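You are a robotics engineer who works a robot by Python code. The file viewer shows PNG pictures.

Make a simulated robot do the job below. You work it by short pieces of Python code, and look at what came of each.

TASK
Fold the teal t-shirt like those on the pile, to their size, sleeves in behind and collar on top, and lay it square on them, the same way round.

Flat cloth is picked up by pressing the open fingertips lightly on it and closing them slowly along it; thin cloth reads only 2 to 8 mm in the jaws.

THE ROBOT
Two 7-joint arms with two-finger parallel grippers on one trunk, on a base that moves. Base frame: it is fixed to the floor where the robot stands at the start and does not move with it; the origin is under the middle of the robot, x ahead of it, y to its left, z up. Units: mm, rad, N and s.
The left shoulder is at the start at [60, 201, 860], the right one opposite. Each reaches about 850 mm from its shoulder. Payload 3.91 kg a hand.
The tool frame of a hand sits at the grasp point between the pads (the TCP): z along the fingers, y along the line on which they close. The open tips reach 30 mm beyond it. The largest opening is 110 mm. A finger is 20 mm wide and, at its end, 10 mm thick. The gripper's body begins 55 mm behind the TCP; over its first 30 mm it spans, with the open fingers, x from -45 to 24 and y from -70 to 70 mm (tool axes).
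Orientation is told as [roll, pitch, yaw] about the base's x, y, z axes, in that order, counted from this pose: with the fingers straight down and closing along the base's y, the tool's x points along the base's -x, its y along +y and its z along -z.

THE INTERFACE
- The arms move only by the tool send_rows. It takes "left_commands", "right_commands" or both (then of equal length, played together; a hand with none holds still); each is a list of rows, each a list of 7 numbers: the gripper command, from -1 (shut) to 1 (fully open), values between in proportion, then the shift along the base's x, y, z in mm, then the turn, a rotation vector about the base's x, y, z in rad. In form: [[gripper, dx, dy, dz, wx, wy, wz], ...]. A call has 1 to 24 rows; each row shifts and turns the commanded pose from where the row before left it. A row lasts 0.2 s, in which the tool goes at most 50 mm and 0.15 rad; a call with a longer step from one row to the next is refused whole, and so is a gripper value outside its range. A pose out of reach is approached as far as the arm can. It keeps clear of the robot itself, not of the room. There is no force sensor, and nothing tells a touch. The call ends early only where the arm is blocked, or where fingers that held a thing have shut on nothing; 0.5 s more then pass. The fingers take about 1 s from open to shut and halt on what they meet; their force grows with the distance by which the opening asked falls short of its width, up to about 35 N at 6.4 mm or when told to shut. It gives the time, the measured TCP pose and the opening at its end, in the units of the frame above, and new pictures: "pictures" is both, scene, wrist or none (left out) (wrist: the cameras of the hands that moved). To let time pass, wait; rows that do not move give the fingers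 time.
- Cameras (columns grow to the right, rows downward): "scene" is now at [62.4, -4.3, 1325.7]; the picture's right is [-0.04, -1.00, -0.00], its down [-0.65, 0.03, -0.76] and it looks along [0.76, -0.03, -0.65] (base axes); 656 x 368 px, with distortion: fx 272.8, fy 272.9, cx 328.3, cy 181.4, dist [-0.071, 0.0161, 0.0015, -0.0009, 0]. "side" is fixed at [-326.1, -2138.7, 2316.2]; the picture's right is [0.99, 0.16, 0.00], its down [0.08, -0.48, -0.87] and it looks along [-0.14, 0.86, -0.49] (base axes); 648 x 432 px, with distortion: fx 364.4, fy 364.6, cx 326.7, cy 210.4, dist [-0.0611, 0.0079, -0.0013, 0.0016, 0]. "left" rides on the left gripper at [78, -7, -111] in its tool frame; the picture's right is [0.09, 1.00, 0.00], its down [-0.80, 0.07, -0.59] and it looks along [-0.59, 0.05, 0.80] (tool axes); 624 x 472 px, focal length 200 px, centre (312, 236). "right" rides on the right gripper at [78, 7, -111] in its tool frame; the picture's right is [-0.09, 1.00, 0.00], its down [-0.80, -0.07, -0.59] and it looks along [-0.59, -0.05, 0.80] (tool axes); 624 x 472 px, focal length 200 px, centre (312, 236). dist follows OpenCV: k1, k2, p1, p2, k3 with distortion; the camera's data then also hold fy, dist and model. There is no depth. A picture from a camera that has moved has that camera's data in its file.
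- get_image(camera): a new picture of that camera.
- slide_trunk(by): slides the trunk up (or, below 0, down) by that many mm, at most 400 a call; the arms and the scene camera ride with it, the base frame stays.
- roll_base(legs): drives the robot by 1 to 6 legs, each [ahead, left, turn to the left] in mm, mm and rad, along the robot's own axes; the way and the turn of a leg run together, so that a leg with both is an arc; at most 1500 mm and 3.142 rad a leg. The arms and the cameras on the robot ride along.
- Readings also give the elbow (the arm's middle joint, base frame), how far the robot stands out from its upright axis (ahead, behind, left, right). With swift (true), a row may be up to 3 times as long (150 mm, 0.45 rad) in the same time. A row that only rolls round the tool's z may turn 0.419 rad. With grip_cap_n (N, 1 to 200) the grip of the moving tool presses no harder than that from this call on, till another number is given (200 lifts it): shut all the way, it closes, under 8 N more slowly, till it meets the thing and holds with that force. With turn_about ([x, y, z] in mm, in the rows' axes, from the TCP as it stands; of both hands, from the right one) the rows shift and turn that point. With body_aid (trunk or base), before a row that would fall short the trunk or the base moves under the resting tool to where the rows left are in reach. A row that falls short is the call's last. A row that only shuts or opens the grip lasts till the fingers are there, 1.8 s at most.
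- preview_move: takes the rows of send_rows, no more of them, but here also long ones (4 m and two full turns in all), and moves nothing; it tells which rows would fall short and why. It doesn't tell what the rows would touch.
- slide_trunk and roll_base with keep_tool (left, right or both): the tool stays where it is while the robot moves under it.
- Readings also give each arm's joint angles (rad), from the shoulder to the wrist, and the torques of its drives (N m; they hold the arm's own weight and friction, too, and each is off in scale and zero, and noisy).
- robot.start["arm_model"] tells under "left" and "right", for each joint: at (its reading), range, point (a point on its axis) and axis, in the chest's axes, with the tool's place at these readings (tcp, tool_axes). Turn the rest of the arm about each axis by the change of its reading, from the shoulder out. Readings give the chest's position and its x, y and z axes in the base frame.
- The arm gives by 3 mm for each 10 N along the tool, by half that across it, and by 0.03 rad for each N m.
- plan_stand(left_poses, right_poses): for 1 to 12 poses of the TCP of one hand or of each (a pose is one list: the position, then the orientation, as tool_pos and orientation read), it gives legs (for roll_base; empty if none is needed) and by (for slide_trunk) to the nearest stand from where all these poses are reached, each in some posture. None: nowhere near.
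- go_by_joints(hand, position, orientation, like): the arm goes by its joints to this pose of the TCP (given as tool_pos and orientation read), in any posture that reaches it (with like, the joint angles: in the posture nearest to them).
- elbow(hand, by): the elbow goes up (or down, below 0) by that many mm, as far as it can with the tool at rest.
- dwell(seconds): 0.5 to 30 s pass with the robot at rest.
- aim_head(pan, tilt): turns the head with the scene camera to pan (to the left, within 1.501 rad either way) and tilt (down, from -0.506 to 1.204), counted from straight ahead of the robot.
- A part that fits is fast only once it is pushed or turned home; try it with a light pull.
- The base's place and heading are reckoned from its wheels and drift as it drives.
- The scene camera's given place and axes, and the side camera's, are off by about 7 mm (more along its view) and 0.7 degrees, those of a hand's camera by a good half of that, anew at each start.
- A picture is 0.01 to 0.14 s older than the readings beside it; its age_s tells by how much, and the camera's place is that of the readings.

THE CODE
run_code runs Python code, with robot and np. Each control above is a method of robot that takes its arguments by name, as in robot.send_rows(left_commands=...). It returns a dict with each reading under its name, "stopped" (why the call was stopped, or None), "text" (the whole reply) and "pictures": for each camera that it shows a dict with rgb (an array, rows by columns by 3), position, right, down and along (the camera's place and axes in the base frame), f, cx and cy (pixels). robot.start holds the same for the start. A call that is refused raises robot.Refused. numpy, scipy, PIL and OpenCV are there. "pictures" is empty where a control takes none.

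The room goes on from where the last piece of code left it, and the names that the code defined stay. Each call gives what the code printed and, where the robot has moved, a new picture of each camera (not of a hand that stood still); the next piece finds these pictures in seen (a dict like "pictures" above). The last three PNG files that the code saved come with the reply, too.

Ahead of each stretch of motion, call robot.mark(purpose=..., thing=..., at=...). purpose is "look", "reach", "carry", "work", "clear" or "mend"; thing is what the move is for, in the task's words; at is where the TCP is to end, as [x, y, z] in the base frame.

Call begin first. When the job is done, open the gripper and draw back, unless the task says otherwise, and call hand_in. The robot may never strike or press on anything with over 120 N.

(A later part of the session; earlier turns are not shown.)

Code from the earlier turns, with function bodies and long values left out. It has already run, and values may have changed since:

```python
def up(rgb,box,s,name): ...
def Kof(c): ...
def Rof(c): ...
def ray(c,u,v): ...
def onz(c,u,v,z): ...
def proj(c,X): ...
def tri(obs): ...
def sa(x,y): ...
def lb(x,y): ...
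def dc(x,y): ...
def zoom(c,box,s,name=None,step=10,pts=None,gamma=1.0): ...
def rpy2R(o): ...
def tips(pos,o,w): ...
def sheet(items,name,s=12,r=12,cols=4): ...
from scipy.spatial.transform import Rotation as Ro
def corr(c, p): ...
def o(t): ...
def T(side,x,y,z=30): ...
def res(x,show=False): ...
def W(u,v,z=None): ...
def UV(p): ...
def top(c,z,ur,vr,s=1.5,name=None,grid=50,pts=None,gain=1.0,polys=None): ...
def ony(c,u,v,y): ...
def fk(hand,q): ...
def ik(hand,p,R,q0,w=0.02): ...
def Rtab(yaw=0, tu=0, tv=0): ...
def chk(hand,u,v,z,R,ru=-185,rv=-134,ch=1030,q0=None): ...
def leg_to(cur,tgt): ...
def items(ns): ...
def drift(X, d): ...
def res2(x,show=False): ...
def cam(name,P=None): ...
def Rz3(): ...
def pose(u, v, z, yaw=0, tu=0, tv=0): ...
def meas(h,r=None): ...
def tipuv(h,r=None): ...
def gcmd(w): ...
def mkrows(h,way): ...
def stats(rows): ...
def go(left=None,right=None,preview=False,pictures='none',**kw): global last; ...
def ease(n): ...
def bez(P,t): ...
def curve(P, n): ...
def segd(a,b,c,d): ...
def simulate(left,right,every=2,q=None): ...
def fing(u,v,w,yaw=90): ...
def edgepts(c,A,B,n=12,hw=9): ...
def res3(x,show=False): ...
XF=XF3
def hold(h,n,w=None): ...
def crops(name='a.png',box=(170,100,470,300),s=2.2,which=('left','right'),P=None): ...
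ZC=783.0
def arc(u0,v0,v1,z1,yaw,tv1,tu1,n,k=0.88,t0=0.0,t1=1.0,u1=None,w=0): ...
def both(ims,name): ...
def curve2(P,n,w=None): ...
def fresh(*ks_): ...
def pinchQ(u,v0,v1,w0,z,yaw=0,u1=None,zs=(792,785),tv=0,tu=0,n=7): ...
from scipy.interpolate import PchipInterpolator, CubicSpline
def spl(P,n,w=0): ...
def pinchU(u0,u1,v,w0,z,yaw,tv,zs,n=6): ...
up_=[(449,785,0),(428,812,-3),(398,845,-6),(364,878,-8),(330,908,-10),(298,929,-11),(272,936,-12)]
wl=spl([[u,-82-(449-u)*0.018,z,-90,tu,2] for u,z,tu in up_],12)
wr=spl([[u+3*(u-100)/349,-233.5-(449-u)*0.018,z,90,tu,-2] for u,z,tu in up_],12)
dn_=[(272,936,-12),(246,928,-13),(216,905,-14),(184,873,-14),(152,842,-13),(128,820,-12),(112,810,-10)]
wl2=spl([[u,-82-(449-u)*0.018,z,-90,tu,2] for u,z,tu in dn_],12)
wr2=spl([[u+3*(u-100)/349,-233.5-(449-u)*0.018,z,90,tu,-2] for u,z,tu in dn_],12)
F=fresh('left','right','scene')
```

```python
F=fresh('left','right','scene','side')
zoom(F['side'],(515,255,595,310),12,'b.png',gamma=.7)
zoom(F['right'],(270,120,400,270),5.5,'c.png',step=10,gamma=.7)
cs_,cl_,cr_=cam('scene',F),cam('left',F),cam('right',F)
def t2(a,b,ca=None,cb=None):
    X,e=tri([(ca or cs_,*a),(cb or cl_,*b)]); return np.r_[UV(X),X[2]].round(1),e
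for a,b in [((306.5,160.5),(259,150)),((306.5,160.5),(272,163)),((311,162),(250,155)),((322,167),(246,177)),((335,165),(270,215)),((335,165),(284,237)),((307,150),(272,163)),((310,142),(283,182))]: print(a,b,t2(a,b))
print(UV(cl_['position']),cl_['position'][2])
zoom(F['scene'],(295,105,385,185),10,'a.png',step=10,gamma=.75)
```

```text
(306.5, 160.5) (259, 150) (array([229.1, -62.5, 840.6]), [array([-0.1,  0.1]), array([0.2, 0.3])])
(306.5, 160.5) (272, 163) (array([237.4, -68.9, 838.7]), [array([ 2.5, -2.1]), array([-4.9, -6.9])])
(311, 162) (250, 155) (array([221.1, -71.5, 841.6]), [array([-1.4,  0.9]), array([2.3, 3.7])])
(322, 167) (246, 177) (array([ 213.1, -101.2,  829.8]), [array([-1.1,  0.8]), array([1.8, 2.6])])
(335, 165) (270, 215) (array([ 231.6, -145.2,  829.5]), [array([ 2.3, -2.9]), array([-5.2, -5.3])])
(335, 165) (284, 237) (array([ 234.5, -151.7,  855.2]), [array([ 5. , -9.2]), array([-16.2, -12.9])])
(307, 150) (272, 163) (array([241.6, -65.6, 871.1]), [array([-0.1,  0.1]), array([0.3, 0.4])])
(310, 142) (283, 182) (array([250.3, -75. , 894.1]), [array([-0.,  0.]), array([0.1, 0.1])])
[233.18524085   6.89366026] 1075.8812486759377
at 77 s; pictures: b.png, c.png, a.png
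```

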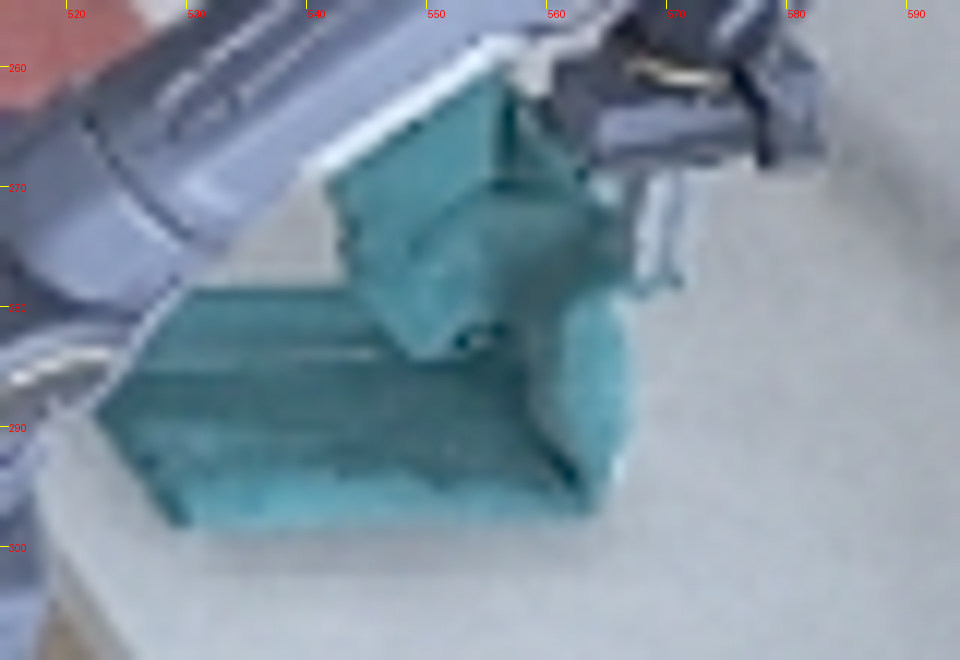

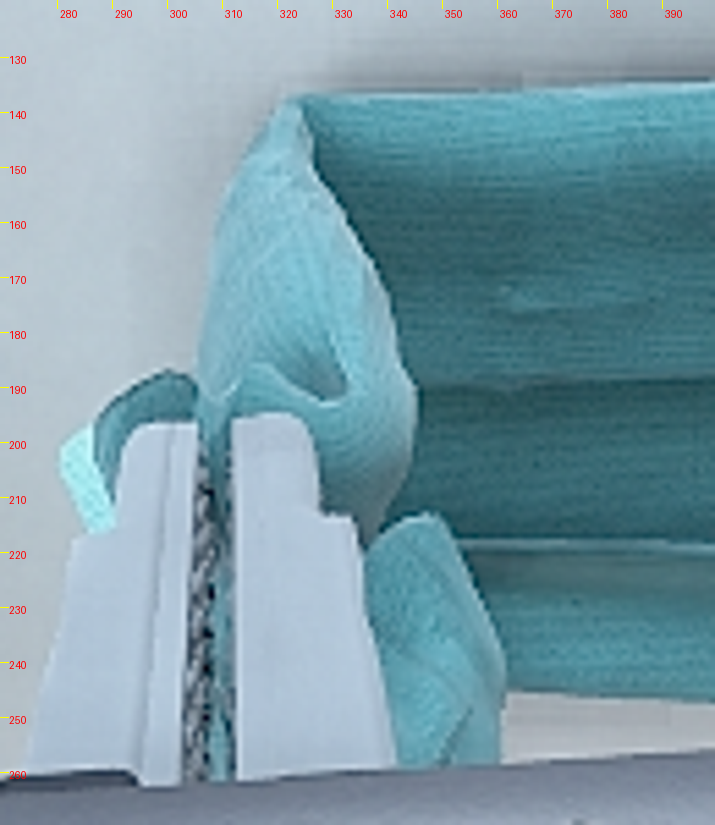

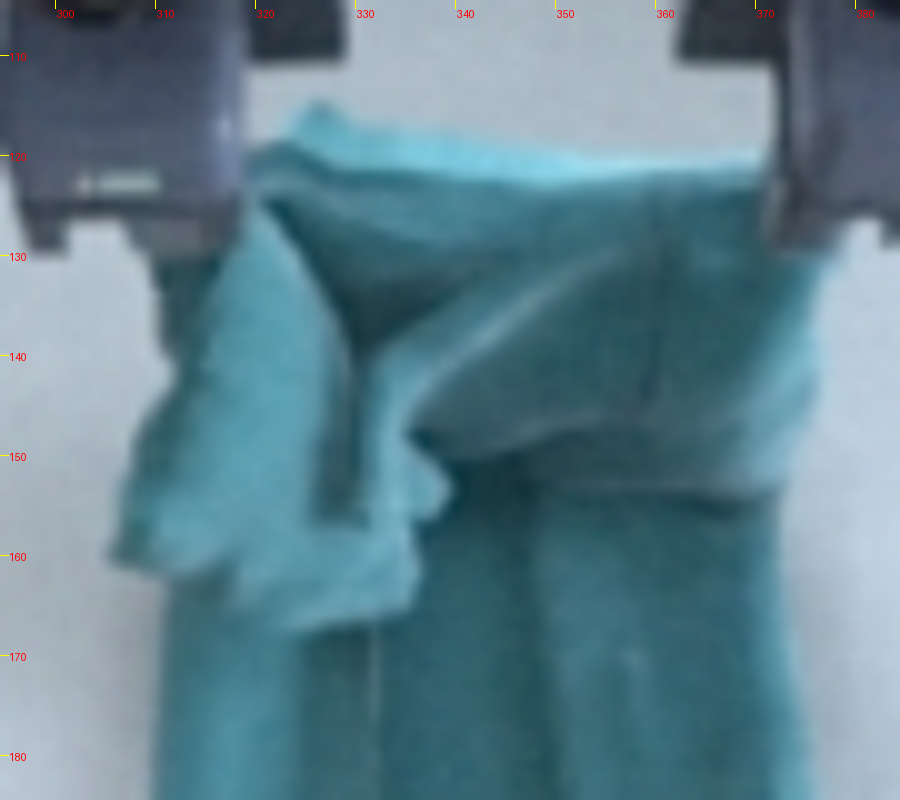

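```python
FP=np.array([272.,-71.]); MA=np.array([447.,-84.5]); MB=np.array([449.,-236.])
def skew(al,d,tu=-12,dz=0,w=0,roll=0.6):
    a=np.radians(al); e=np.array([np.sin(a),-np.cos(a)]); n=np.array([-np.cos(a),-np.sin(a)]); out=[]
    for M,yaw,tv in((MA,-90,2),(MB,90,-2)):
        rel=M-FP; p=-rel@n; q=rel@e
        xy=FP+q*e+d*n; z=785+p-abs(d)-24*np.exp(-(d/35.)**2)+dz
        R=Rz3()@Ro.from_rotvec([0,0,a]).as_matrix()@Rtab(yaw,tu,tv-roll*al)
        out.append(((W(xy[0],xy[1],z)-30*R[:,2],R),w))
    return out
def tp(x): (p,R),w=x; t=p+30*R[:,2]; return np.r_[UV(t),t[2]].round()
for al,d in[(0,0),(12,0),(24,0),(24,50),(12,85),(0,120)]: print(al,d,[tp(x) for x in skew(al,d)])
S_=[skew(24*t,0) for t in ease(9)]
wl=[s[0] for s in S_]; wr=[s[1] for s in S_]
r=go(wl,wr,preview=True)
if 'every row is in reach' in r['text']:
    robot.mark(purpose='mend',thing='teal t-shirt, swing the drooped left sleeve back in',at=[float(x) for x in wl[-1][0][0]])
    r=go(wl,wr)
    F=fresh('left','right','scene','side'); both([zoom(F['scene'],(290,100,420,240),5,step=0,gamma=.8),zoom(F['side'],(515,255,595,310),8,step=0,gamma=.7)],'a.png'); crops('b.png',P=F,box=(130,80,500,330),s=1.75)
```

```text
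0 0 [array([272., -84., 936.]), array([ 272., -236.,  938.])]
12 0 [array([ 282., -120.,  929.]), array([ 313., -265.,  900.])]
24 0 [array([ 306., -147.,  915.]), array([ 363., -274.,  856.])]
24 50 [array([ 260., -168.,  886.]), array([ 317., -295.,  826.])]
12 85 [array([ 199., -137.,  868.]), array([ 230., -283.,  839.])]
0 120 [array([152., -84., 840.]), array([ 152., -236.,  842.])]
{'left_commands': (9, np.float64(11.9), np.float64(0.068)), 'right_commands': (9, np.float64(19.1), np.float64(0.068))}
every row is in reach
{'left_commands': (9, np.float64(11.9), np.float64(0.068)), 'right_commands': (9, np.float64(19.1), np.float64(0.068))}
left tip [ 304.7 -146.5  916.5] err [-1.5  0.6  1.2] [-0.003 -0.002 -0.002] w 3.4 tq [-5.26, -13.84, 2.12, -4.93, -0.24, 0.29, 0.07]
right tip [ 360.1 -273.   856.6] err [-2.7  1.   1.1] [-0.001  0.001 -0.   ] w 3.4 tq [-5.23, -16.79, 3.96, -3.75, 0.19, -0.16, -0.05]
at 80 s; pictures: scene, right, left, side, a.png, b.png
```

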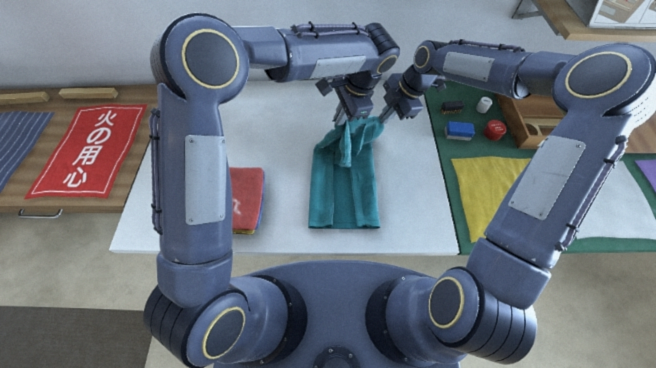

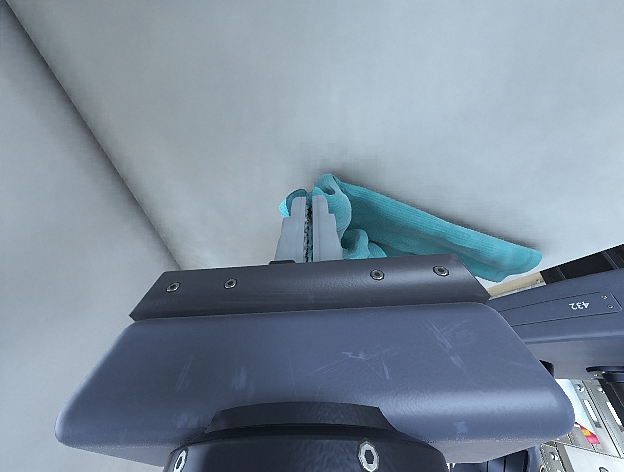

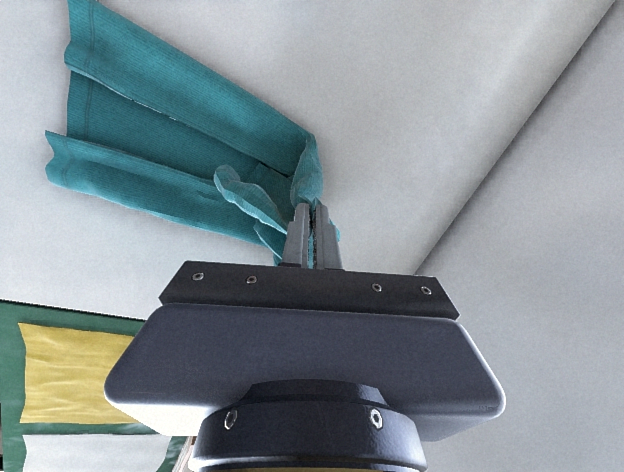

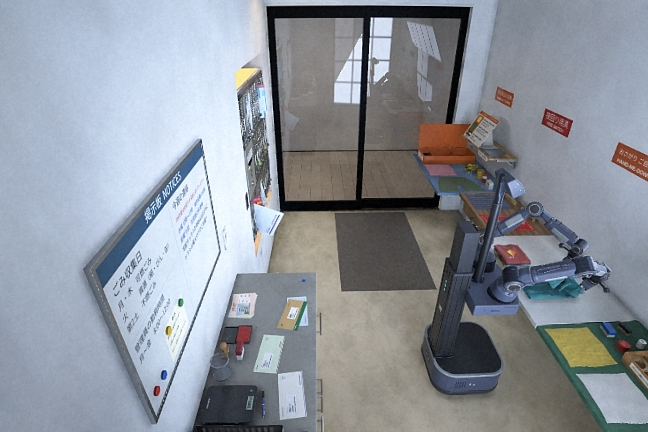

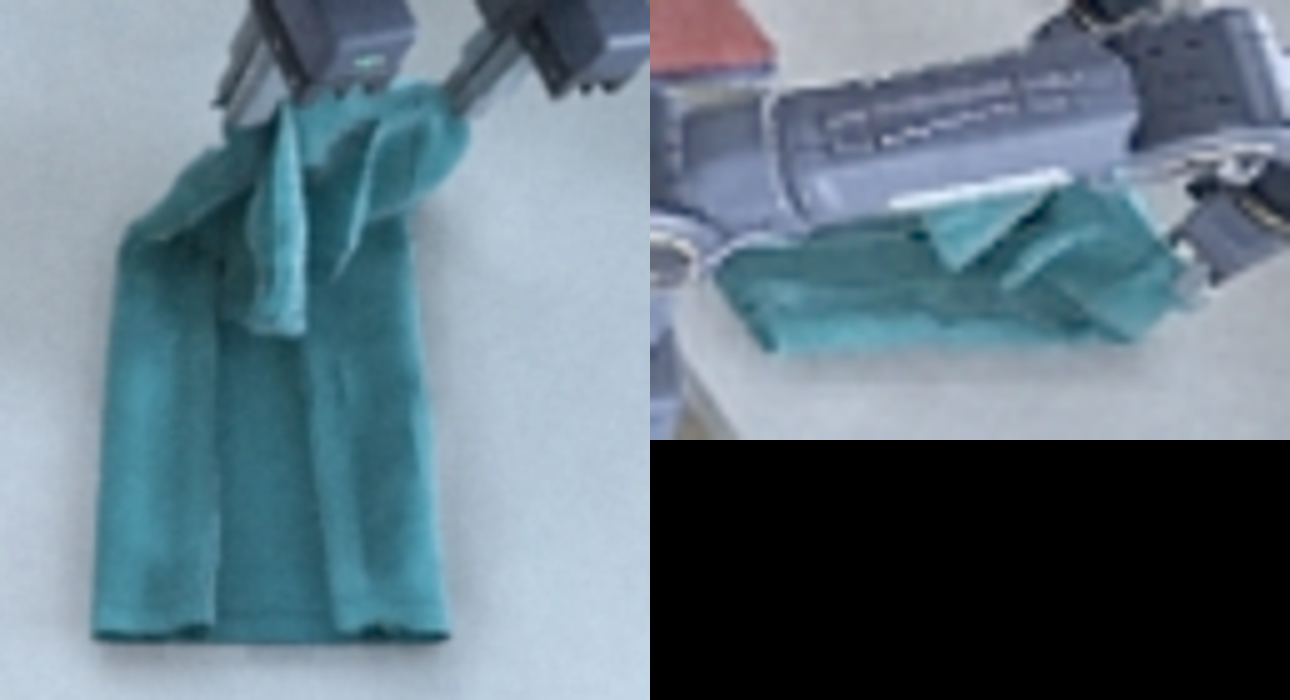

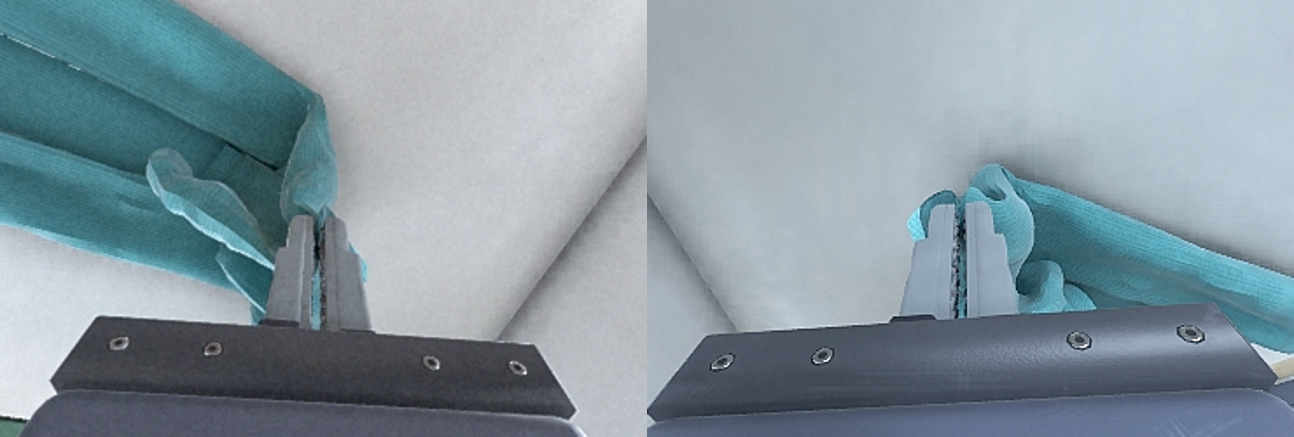

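```python
cs_,cl_,cr_=cam('scene',F),cam('left',F),cam('right',F)
for a,b in [((347,166),(220,168)),((350,166),(215,180)),((341,165),(226,166)),((357,155),(255,223)),((340,150),(262,186)),((314,148),(310,133))]: print(a,b,t2(a,b))
both([zoom(F['left'],(195,120,350,275),4.5,step=10,gamma=.7),zoom(F['scene'],(305,105,390,185),7.5,step=10,gamma=.75)],'a.png')
top(cs_,ZC+4,(20,420),(-320,-20),2,'b.png',gain=1.2,grid=20)
```

```text
(347, 166) (220, 168) (array([ 219. , -164.4,  827.4]), [array([-2.7,  0.6]), array([-1.1,  6.9])])
(350, 166) (215, 180) (array([ 218. , -175.3,  829.8]), [array([-1.6,  0.5]), array([-0.4,  4. ])])
(341, 165) (226, 166) (array([ 223.2, -153.9,  828. ]), [array([-0.6,  0.1]), array([-0.2,  1.6])])
(357, 155) (255, 223) (array([ 274.1, -206.8,  806.1]), [array([ 1.5, -0.9]), array([-0.3, -3.7])])
(340, 150) (262, 186) (array([ 264.5, -153.8,  840.1]), [array([ 0.3, -0.1]), array([ 0.1, -0.7])])
(314, 148) (310, 133) (array([296.5, -78.2, 804.3]), [array([-0.2, -0. ]), array([-0.3,  0.5])])
at 80 s; pictures: a.png, b.png
```

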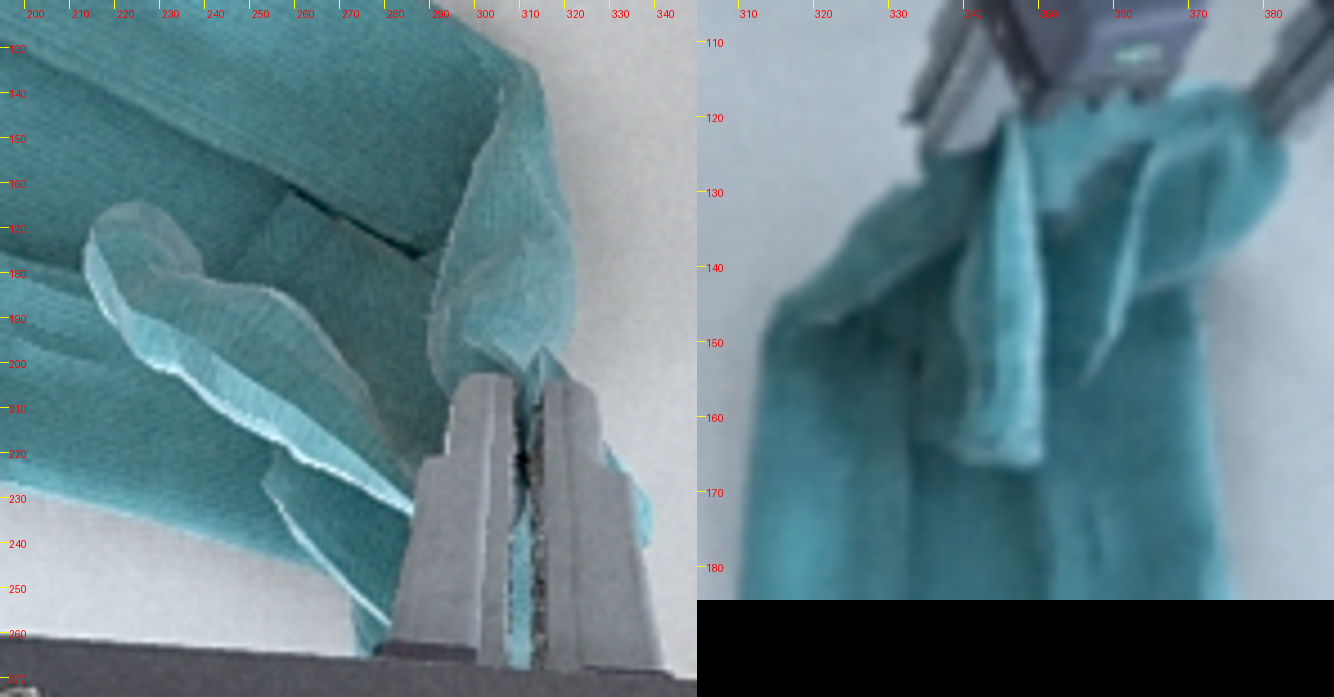

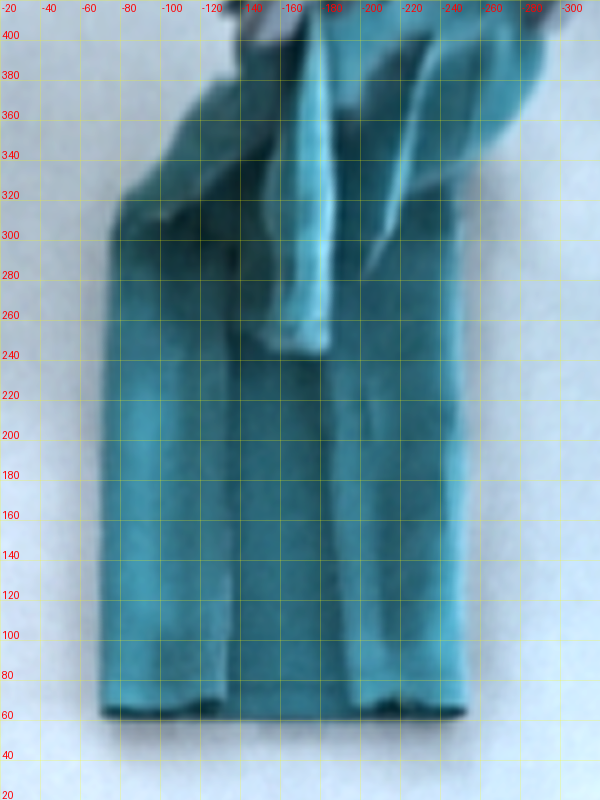

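```python
P=np.array([(24,0,0),(23,25,0),(20,50,0),(14,72,0),(7,92,0),(1.5,114,2),(-0.3,138,5),(-0.3,156,10)],float)
cs=CubicSpline(np.linspace(0,1,len(P)),P,bc_type='natural')
S_=[skew(a,d,dz=dz,tu=-12) for a,d,dz in cs(ease(16))]
print([(tp(s[0]),tp(s[1])) for s in S_[::3]])
wl=[s[0] for s in S_]; wr=[s[1] for s in S_]
r=go(wl,wr,preview=True)
if 'every row is in reach' in r['text']:
    robot.mark(purpose='work',thing='teal t-shirt, fold collar end over to the hem',at=[float(x) for x in wl[-1][0][0]])
    r=go(wl,wr)
    F=fresh('left','right','scene','side'); top(cam('scene',F),ZC+12,(0,340),(-320,-10),2.6,'a.png',gain=1.2,grid=20); crops('b.png',P=F,box=(130,80,500,330),s=1.75)
```

```text
[(array([ 300., -150.,  910.]), array([ 356., -277.,  851.])), (array([ 268., -157.,  898.]), array([ 321., -288.,  843.])), (array([ 217., -143.,  880.]), array([ 253., -286.,  844.])), (array([ 169., -101.,  856.]), array([ 178., -252.,  848.])), (array([133., -83., 827.]), array([ 133., -234.,  830.])), (array([116., -83., 814.]), array([ 115., -234.,  817.]))]
{'left_commands': (16, np.float64(24.4), np.float64(0.078)), 'right_commands': (16, np.float64(29.4), np.float64(0.078))}
every row is in reach
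{'left_commands': (16, np.float64(24.4), np.float64(0.078)), 'right_commands': (16, np.float64(29.4), np.float64(0.078))}
left tip [115.  -81.1 815.3] err [-1.2  1.4  1.2] [ 0.003  0.002 -0.001] w 3.4 tq [-3.62, -8.09, 1.5, -1.78, -0.03, 0.13, 0.0]
right tip [ 112.8 -232.1  817.7] err [-2.7  1.5  0.8] [0.003 0.002 0.005] w 3.4 tq [-2.12, -8.2, 0.61, -1.83, 0.01, 0.23, 0.0]
at 85 s; pictures: scene, right, left, side, a.png, b.png
```

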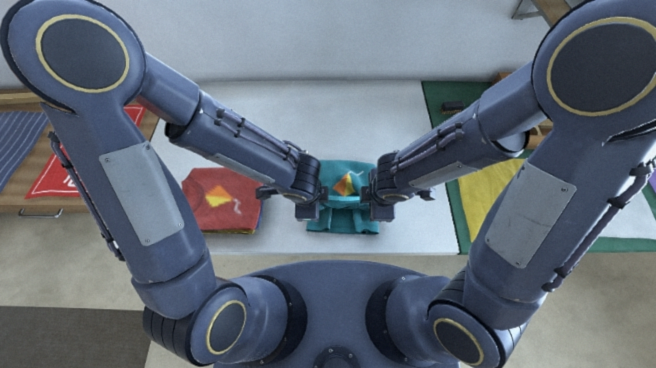

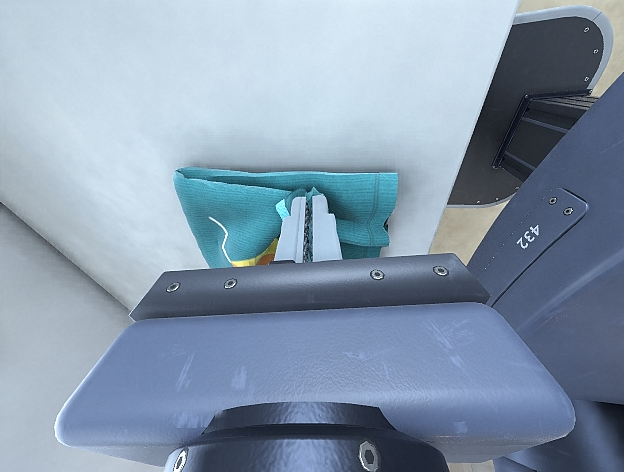

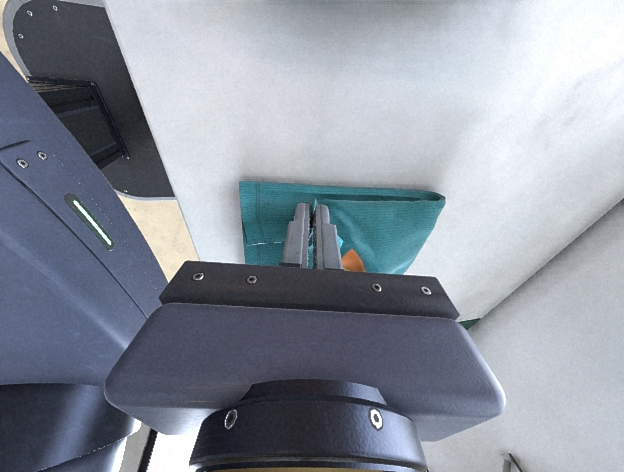

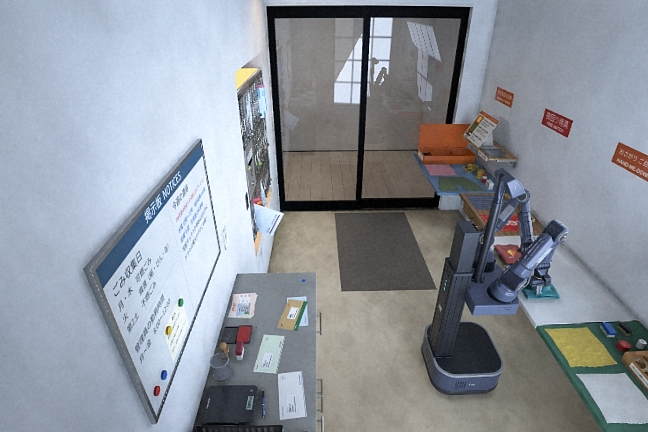

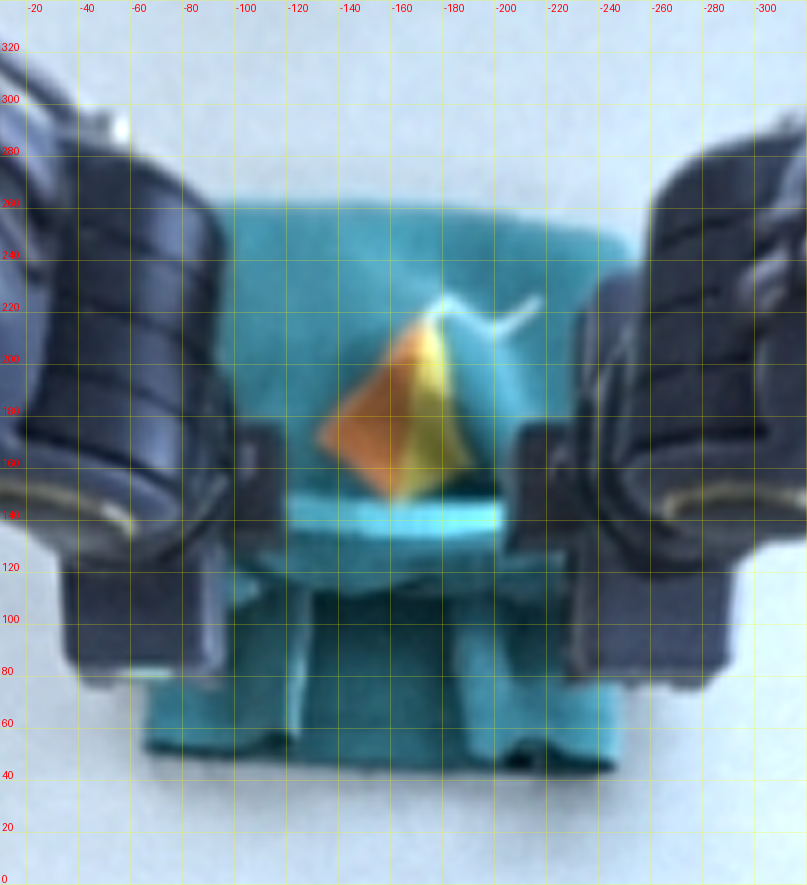

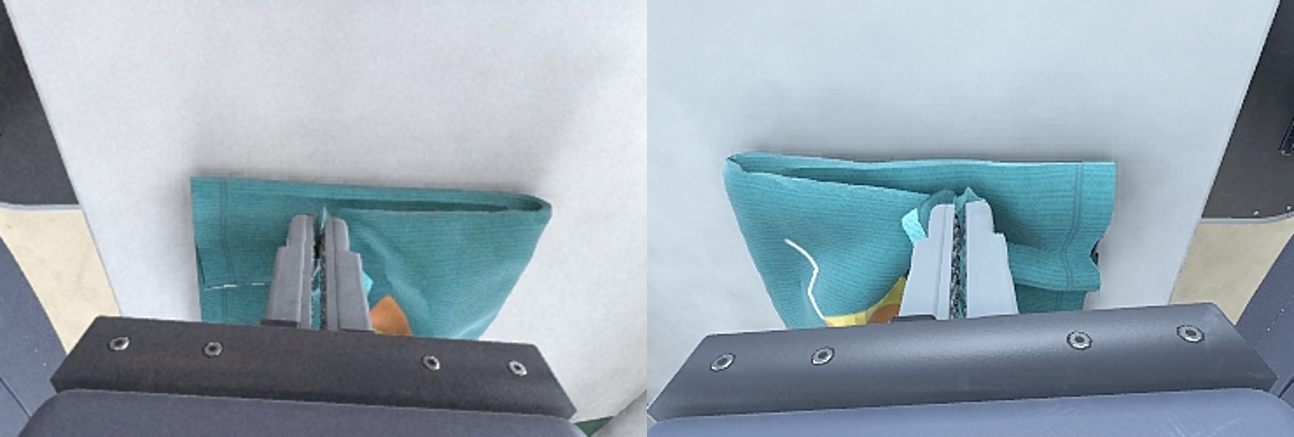

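```python
cs_,cl_,cr_=cam('scene',F),cam('left',F),cam('right',F)
both([top(cl_,ZC+6,(20,300),(-180,-40),3.2,gain=1.15,grid=20),top(cr_,ZC+6,(20,300),(-290,-150),3.2,gain=1.15,grid=20)],'a.png')
both([zoom(F['scene'],(300,150,390,240),7,step=10,gamma=.8),zoom(F['right'],(165,160,315,275),4.6,step=10,gamma=.8)],'b.png')
zoom(F['left'],(230,170,455,285),5,'c.png',step=10,gamma=.8)
```

```text
at 85 s; pictures: a.png, b.png, c.png
```

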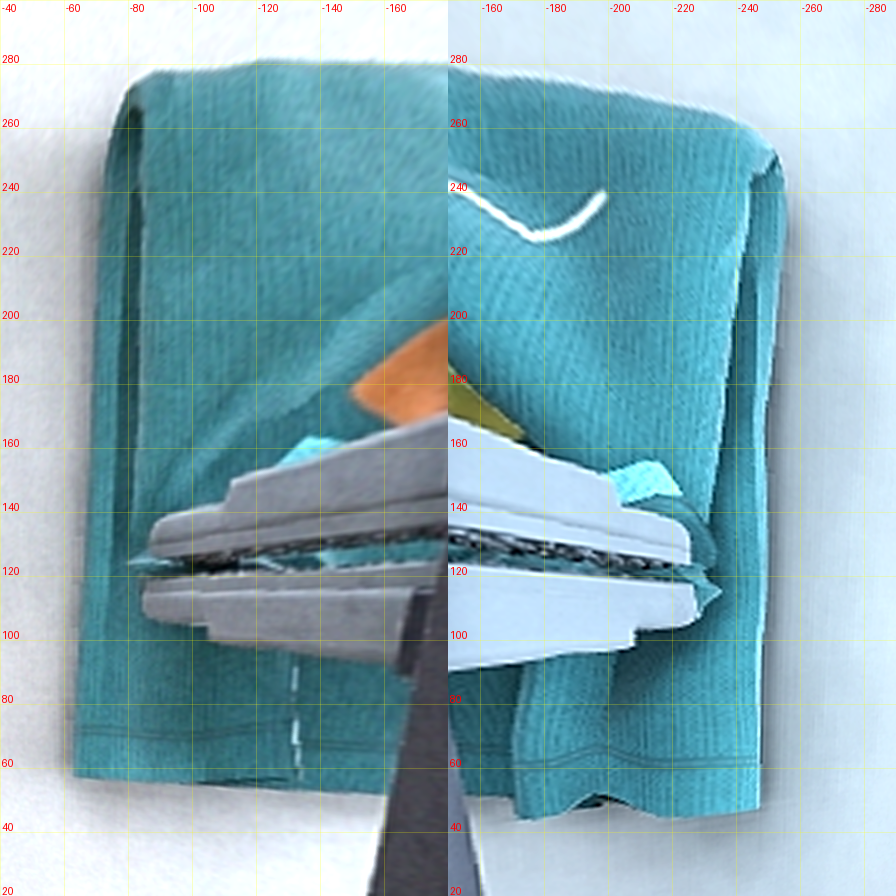

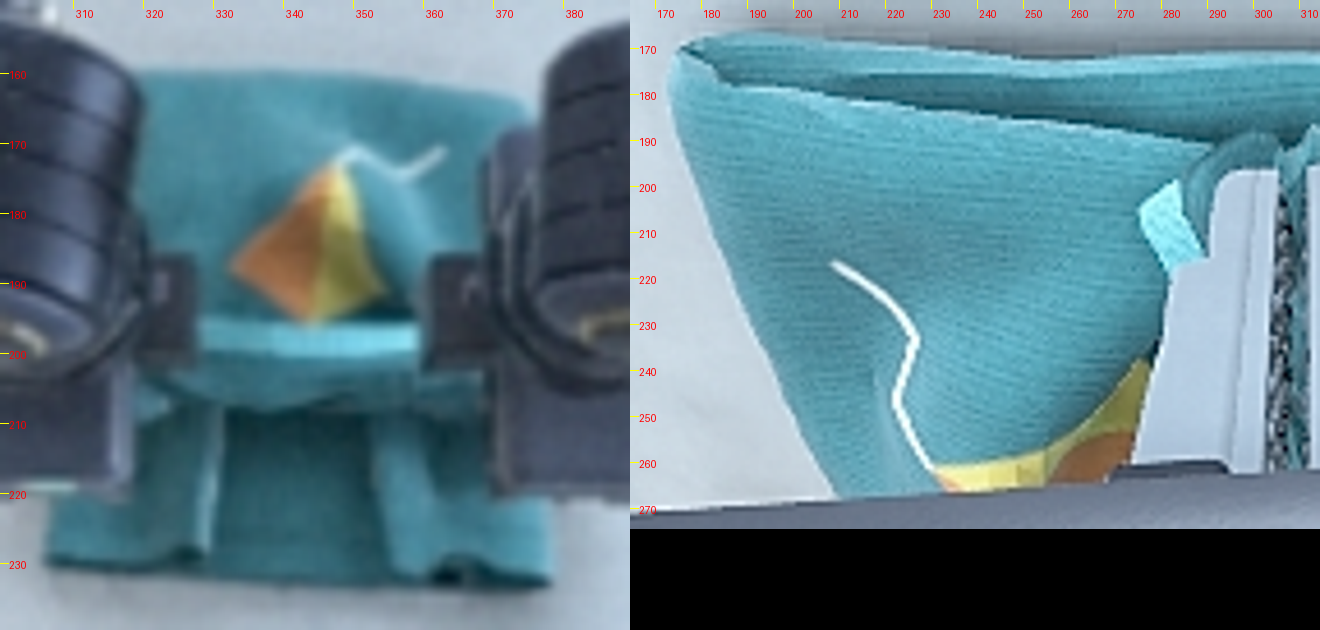

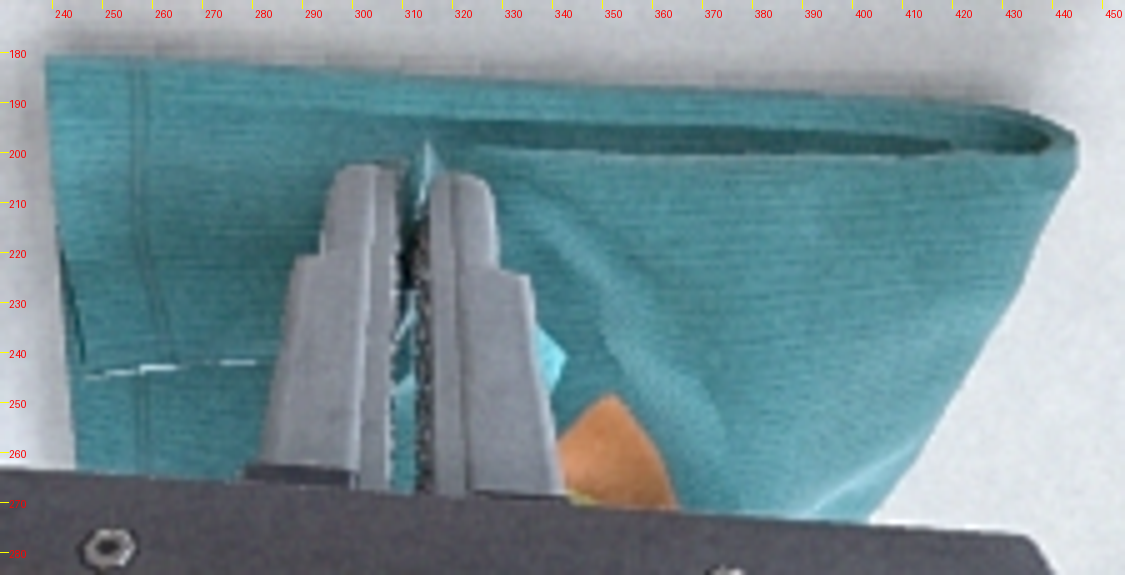

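```python
print('kite tip',t2((346,172.5),(230,261),cb=cr_)); print('tail end',t2((362.7,170.7),(208.3,216.3),cb=cr_)); print('tail bend',t2((356.5,175),(226.5,233),cb=cr_)); print('tail bend2',t2((350,170.7),(222,247),cb=cr_))
print('kite left',t2((332,187.5),(352,248.5))); print('kite right',t2((354,191),(275.5,237.5),cb=cr_))
print('hem L',t2((305.7,230.3),(239,180.5))); print('hem R',t2((378,233),(398,172.5),cb=cr_)); print('fold R',t2((375.5,166.5),(175,170),cb=cr_))
# pile heights for comparison, from the first pictures
print({n:XF[n][2].round(1) for n in('k1','k2','k3','neckF','neckN')})
zoom(F['side'],(515,270,575,310),14,'a.png',step=0,gamma=.7)
```

```text
kite tip (array([ 202.8, -168.4,  824.9]), [array([ 0.1, -0.3]), array([ 1. , -0.1])])
tail end (array([ 216.1, -215. ,  811.7]), [array([ 0.1, -0.2]), array([0.8, 0.1])])
tail bend (array([ 201.5, -197.3,  814. ]), [array([ 0.1, -0.4]), array([ 1.2, -0. ])])
tail bend2 (array([ 212.9, -179.8,  816.6]), [array([ 0.1, -0.2]), array([ 0.7, -0. ])])
kite left (array([ 166. , -130.8,  808.2]), [array([-0. , -0.3]), array([-0.6, -0.1])])
kite right (array([ 155.1, -189. ,  807.1]), [array([-0. ,  0.2]), array([-0.4,  0.1])])
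hem L (array([ 56.2, -64.7, 782.6]), [array([ 0.3, -0.4]), array([-1.2, -0.9])])
hem R (array([  46.9, -247. ,  788.7]), [array([-0., -0.]), array([ 0.1, -0.1])])
fold R (array([ 239.9, -254.9,  797.6]), [array([ 0.5, -0.7]), array([3.1, 0.9])])
{'k1': np.float64(825.9), 'k2': np.float64(835.0), 'k3': np.float64(832.9), 'neckF': np.float64(828.3), 'neckN': np.float64(829.3)}
at 85 s; pictures: a.png
```

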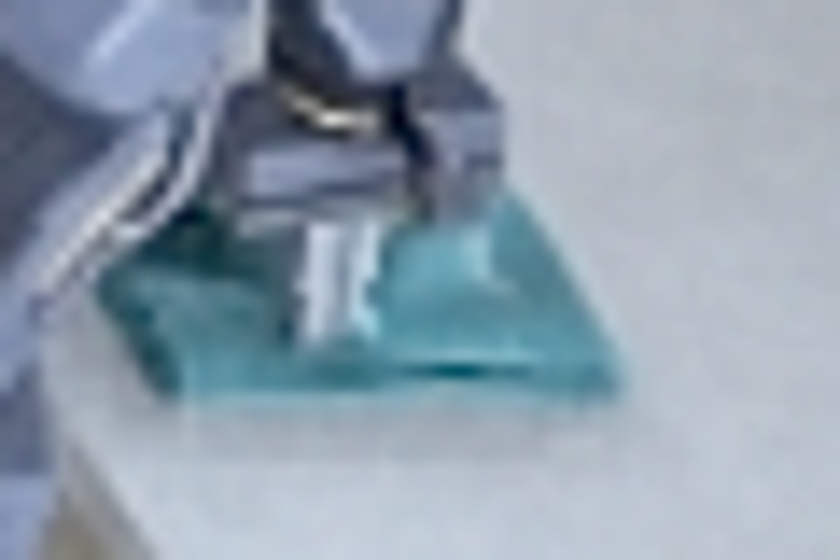

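```python
LP=[(109,809,-8,0),(104,803,-3,0),(101,800,2,11),(95,799,7,22),(90,799,10,22),(80,799,12,22),(69,798.5,12,22),(58,798,12,22),(47,797,12,22),(37,798,12,22),(30,806,12,22),(28,825,12,22)]
RP=[(106,811,-8,0),(97,805,-3,0),(93,802,2,11),(87,801,7,22),(82,801,10,22),(71,801,12,22),(60,800,12,22),(49,799,12,22),(38,798,12,22),(28,799,12,22),(22,807,12,22),(20,825,12,22)]
wl=[(pose(u,-82+0.04*(109-u),z,-90,tu,2),w) for u,z,tu,w in LP]
wr=[(pose(u,-234+0.04*(106-u),z,90,tu,-2),w) for u,z,tu,w in RP]
r=go(wl,wr,preview=True)
```

```text
{'left_commands': (12, np.float64(19.1), np.float64(0.087)), 'right_commands': (12, np.float64(18.1), np.float64(0.087))}
every row is in reach
at 85 s; pictures: scene, side
```

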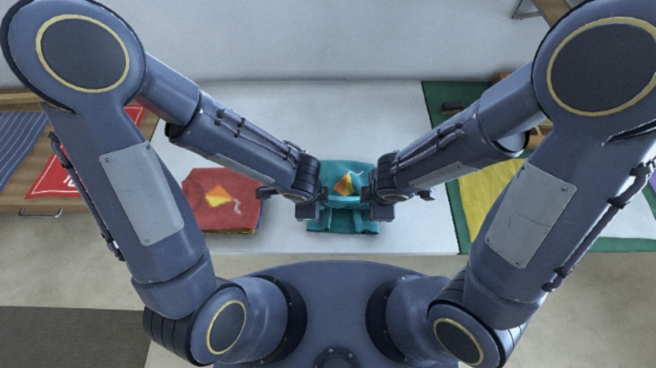

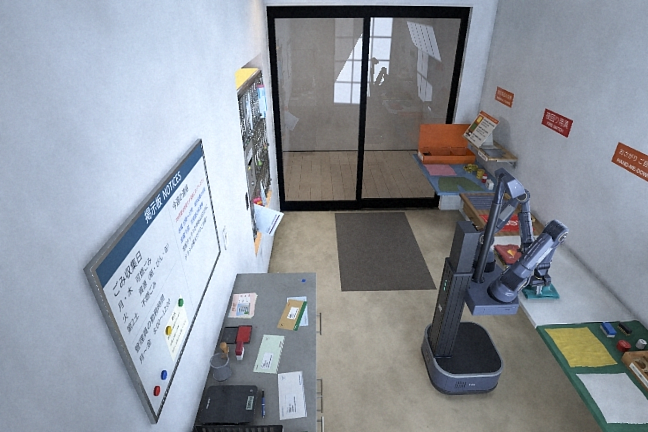

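```python
robot.mark(purpose='work',thing='teal t-shirt, lay collar down and smooth it',at=[float(x) for x in wl[9][0][0]])
r=go(wl[:7],wr[:7])
def look3(z=ZC+12,ur=(0,320),vr=(-300,-20)):
    global F,cs_,cl_,cr_
    F=fresh('left','right','scene','side'); cs_,cl_,cr_=cam('scene',F),cam('left',F),cam('right',F)
    top(cs_,z,ur,vr,2.6,'a.png',gain=1.2,grid=20)
    both([zoom(F['left'],(220,150,470,280),2.6,step=0,gamma=.8),zoom(F['right'],(150,140,400,270),2.6,step=0,gamma=.8)],'b.png')
look3()
```

```text
{'left_commands': (7, np.float64(11.0), np.float64(0.087)), 'right_commands': (7, np.float64(11.1), np.float64(0.087))}
left tip [ 67.2 -79.4 799.2] err [-2.   0.7  0.7] [-0.002 -0.001 -0.001] w 21.4 tq [-4.68, -9.13, 2.06, -1.96, 0.31, -0.09, 0.11]
right tip [  57.6 -229.9  801.3] err [-2.8  1.8  1.3] [-0.     0.002  0.003] w 22.4 tq [-3.44, -9.94, 1.84, -1.49, 0.14, 0.19, -0.01]
at 88 s; pictures: scene, right, left, side, a.png, b.png
```

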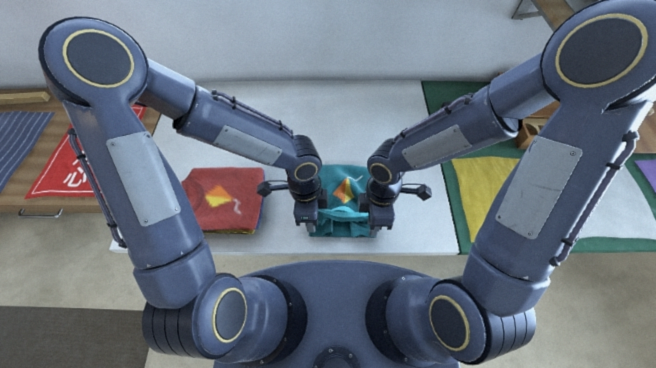

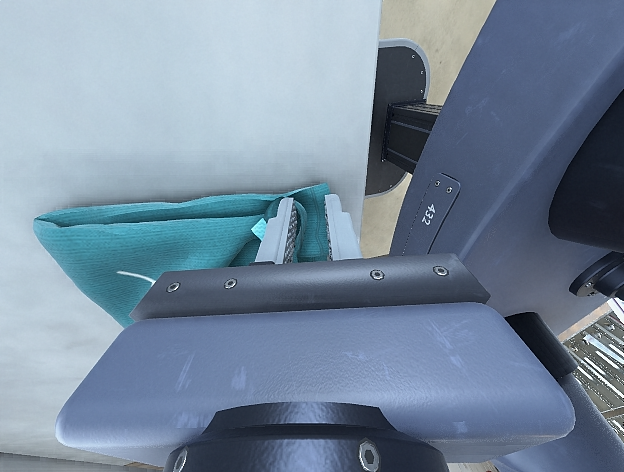

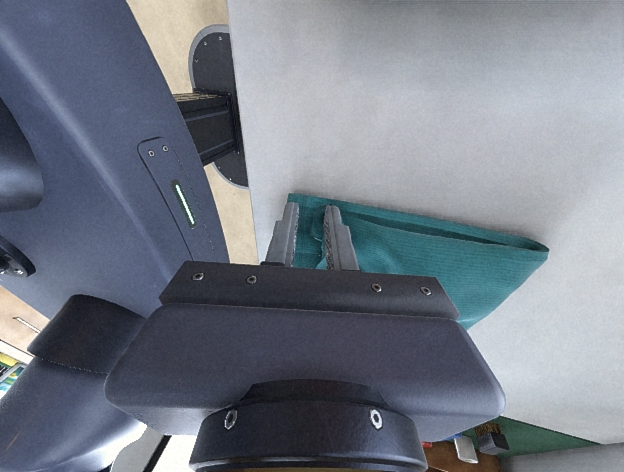

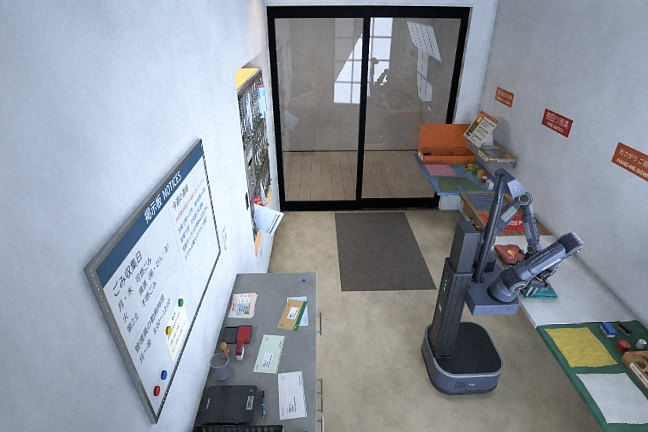

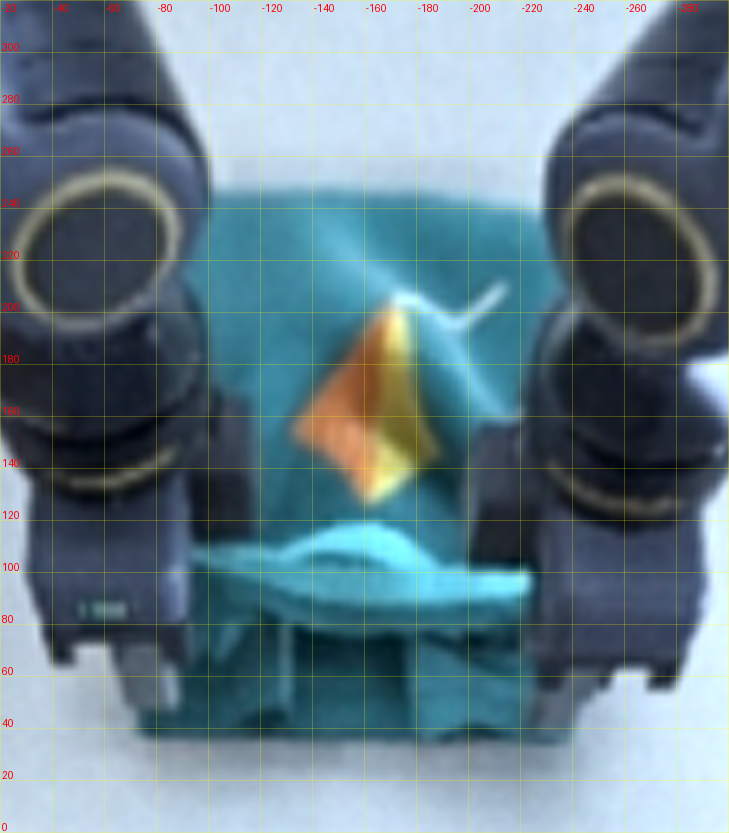

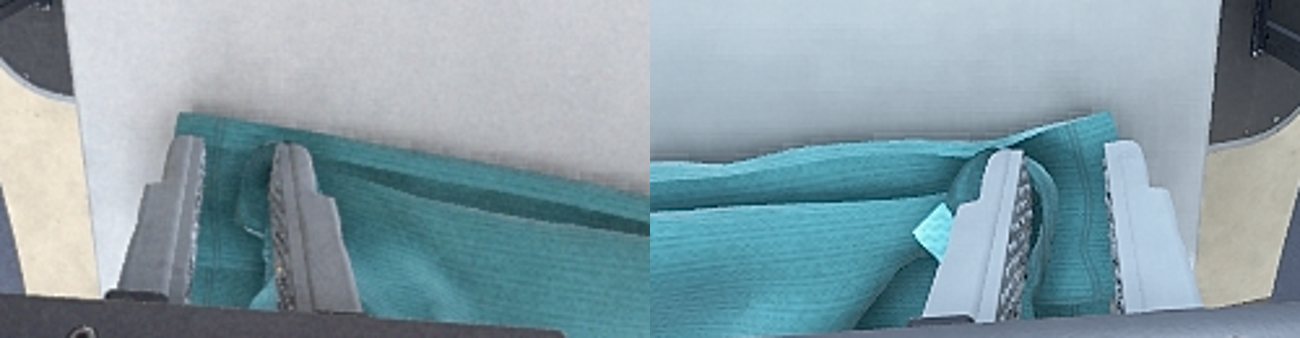

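```python
both([zoom(F['left'],(275,180,385,280),6,step=10,gamma=.65),zoom(F['right'],(235,170,345,270),6,step=10,gamma=.7)],'a.png')
zoom(F['scene'],(300,160,390,245),10,'b.png',step=10,gamma=.7)
print('collar tip R',t2((369,213),(251,229),cb=cr_)); print('tail end',t2((361.5,176.7),(117,272),cb=cr_))
```

```text
collar tip R (array([  99.7, -224.2,  805.4]), [array([-0.5, -2. ]), array([ 6. , -3.8])])
tail end (array([ 198.6, -211.3,  812.4]), [array([ 0.3, -0.8]), array([ 4.4, -0.9])])
at 88 s; pictures: a.png, b.png
```

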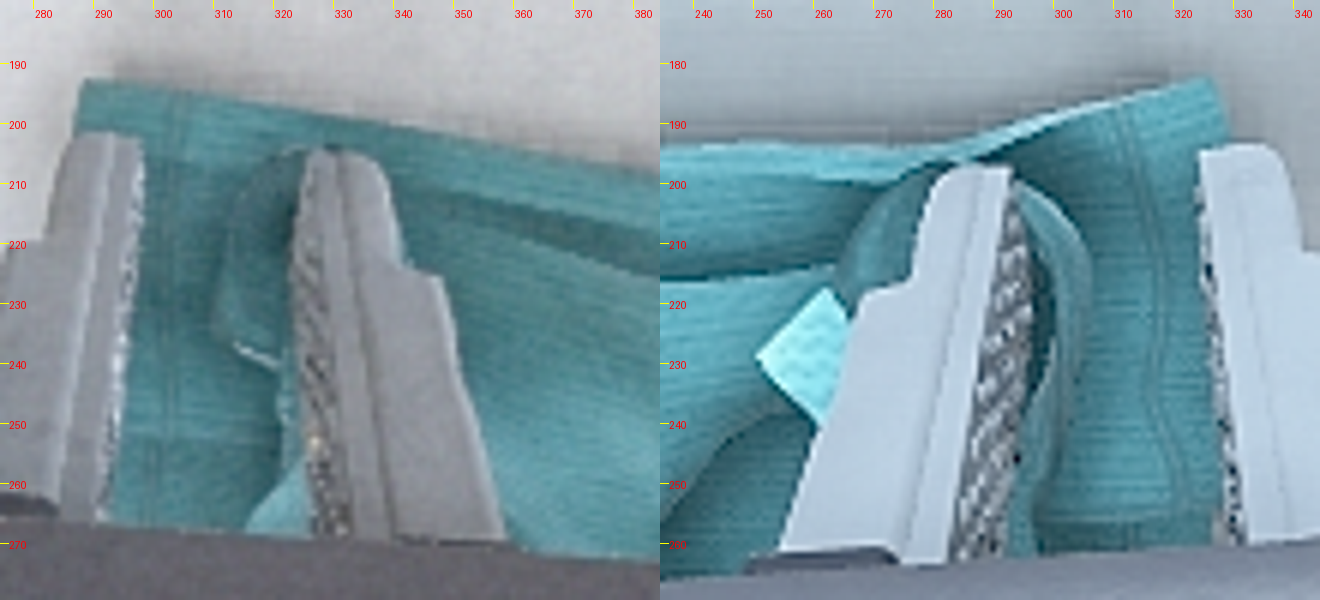

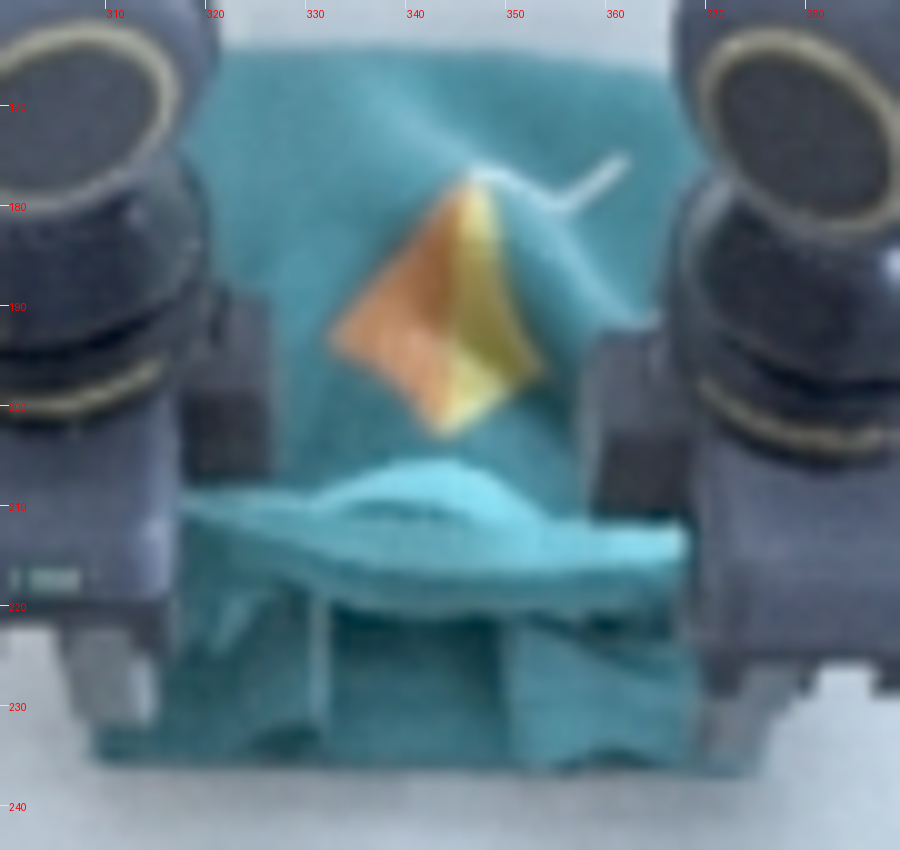

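```python
wl=curve2([[69,-80.4,798.5,-90,12,2,22],[67,-81,825,-90,10,3,26],[80,-95,838,-90,6,5,40],[92,-102,832,-90,4,6,50]],7)
wr=curve2([[60,-232,800,90,12,-2,22],[58,-232,827,90,10,-3,26],[75,-226,840,90,6,-5,40],[90,-222,832,90,4,-6,50]],7)
r=go(wl,wr,preview=True)
if 'every row is in reach' in r['text']:
    r=go(wl,wr); look3()
    both([zoom(F['left'],(255,170,385,280),5,step=10,gamma=.65),zoom(F['right'],(235,160,365,270),5,step=10,gamma=.7)],'b.png')
    zoom(F['scene'],(300,160,390,245),10,'a.png',step=10,gamma=.7)
```

```text
{'left_commands': (7, np.float64(9.6), np.float64(0.031)), 'right_commands': (7, np.float64(9.6), np.float64(0.031))}
every row is in reach
{'left_commands': (7, np.float64(9.6), np.float64(0.031)), 'right_commands': (7, np.float64(9.6), np.float64(0.031))}
left tip [  90.8 -101.5  833.1] err [-1.3  0.3  1.1] [-0.     0.    -0.002] w 50.7 tq [-3.77, -9.13, 2.62, -2.73, 0.38, -0.1, 0.04]
right tip [  87.8 -219.7  832.7] err [-2.4  1.9  0.7] [-0.003  0.005  0.005] w 50.3 tq [-3.08, -9.82, 1.79, -2.09, 0.07, -0.01, 0.0]
at 90 s; pictures: scene, right, left, side, b.png, a.png
```

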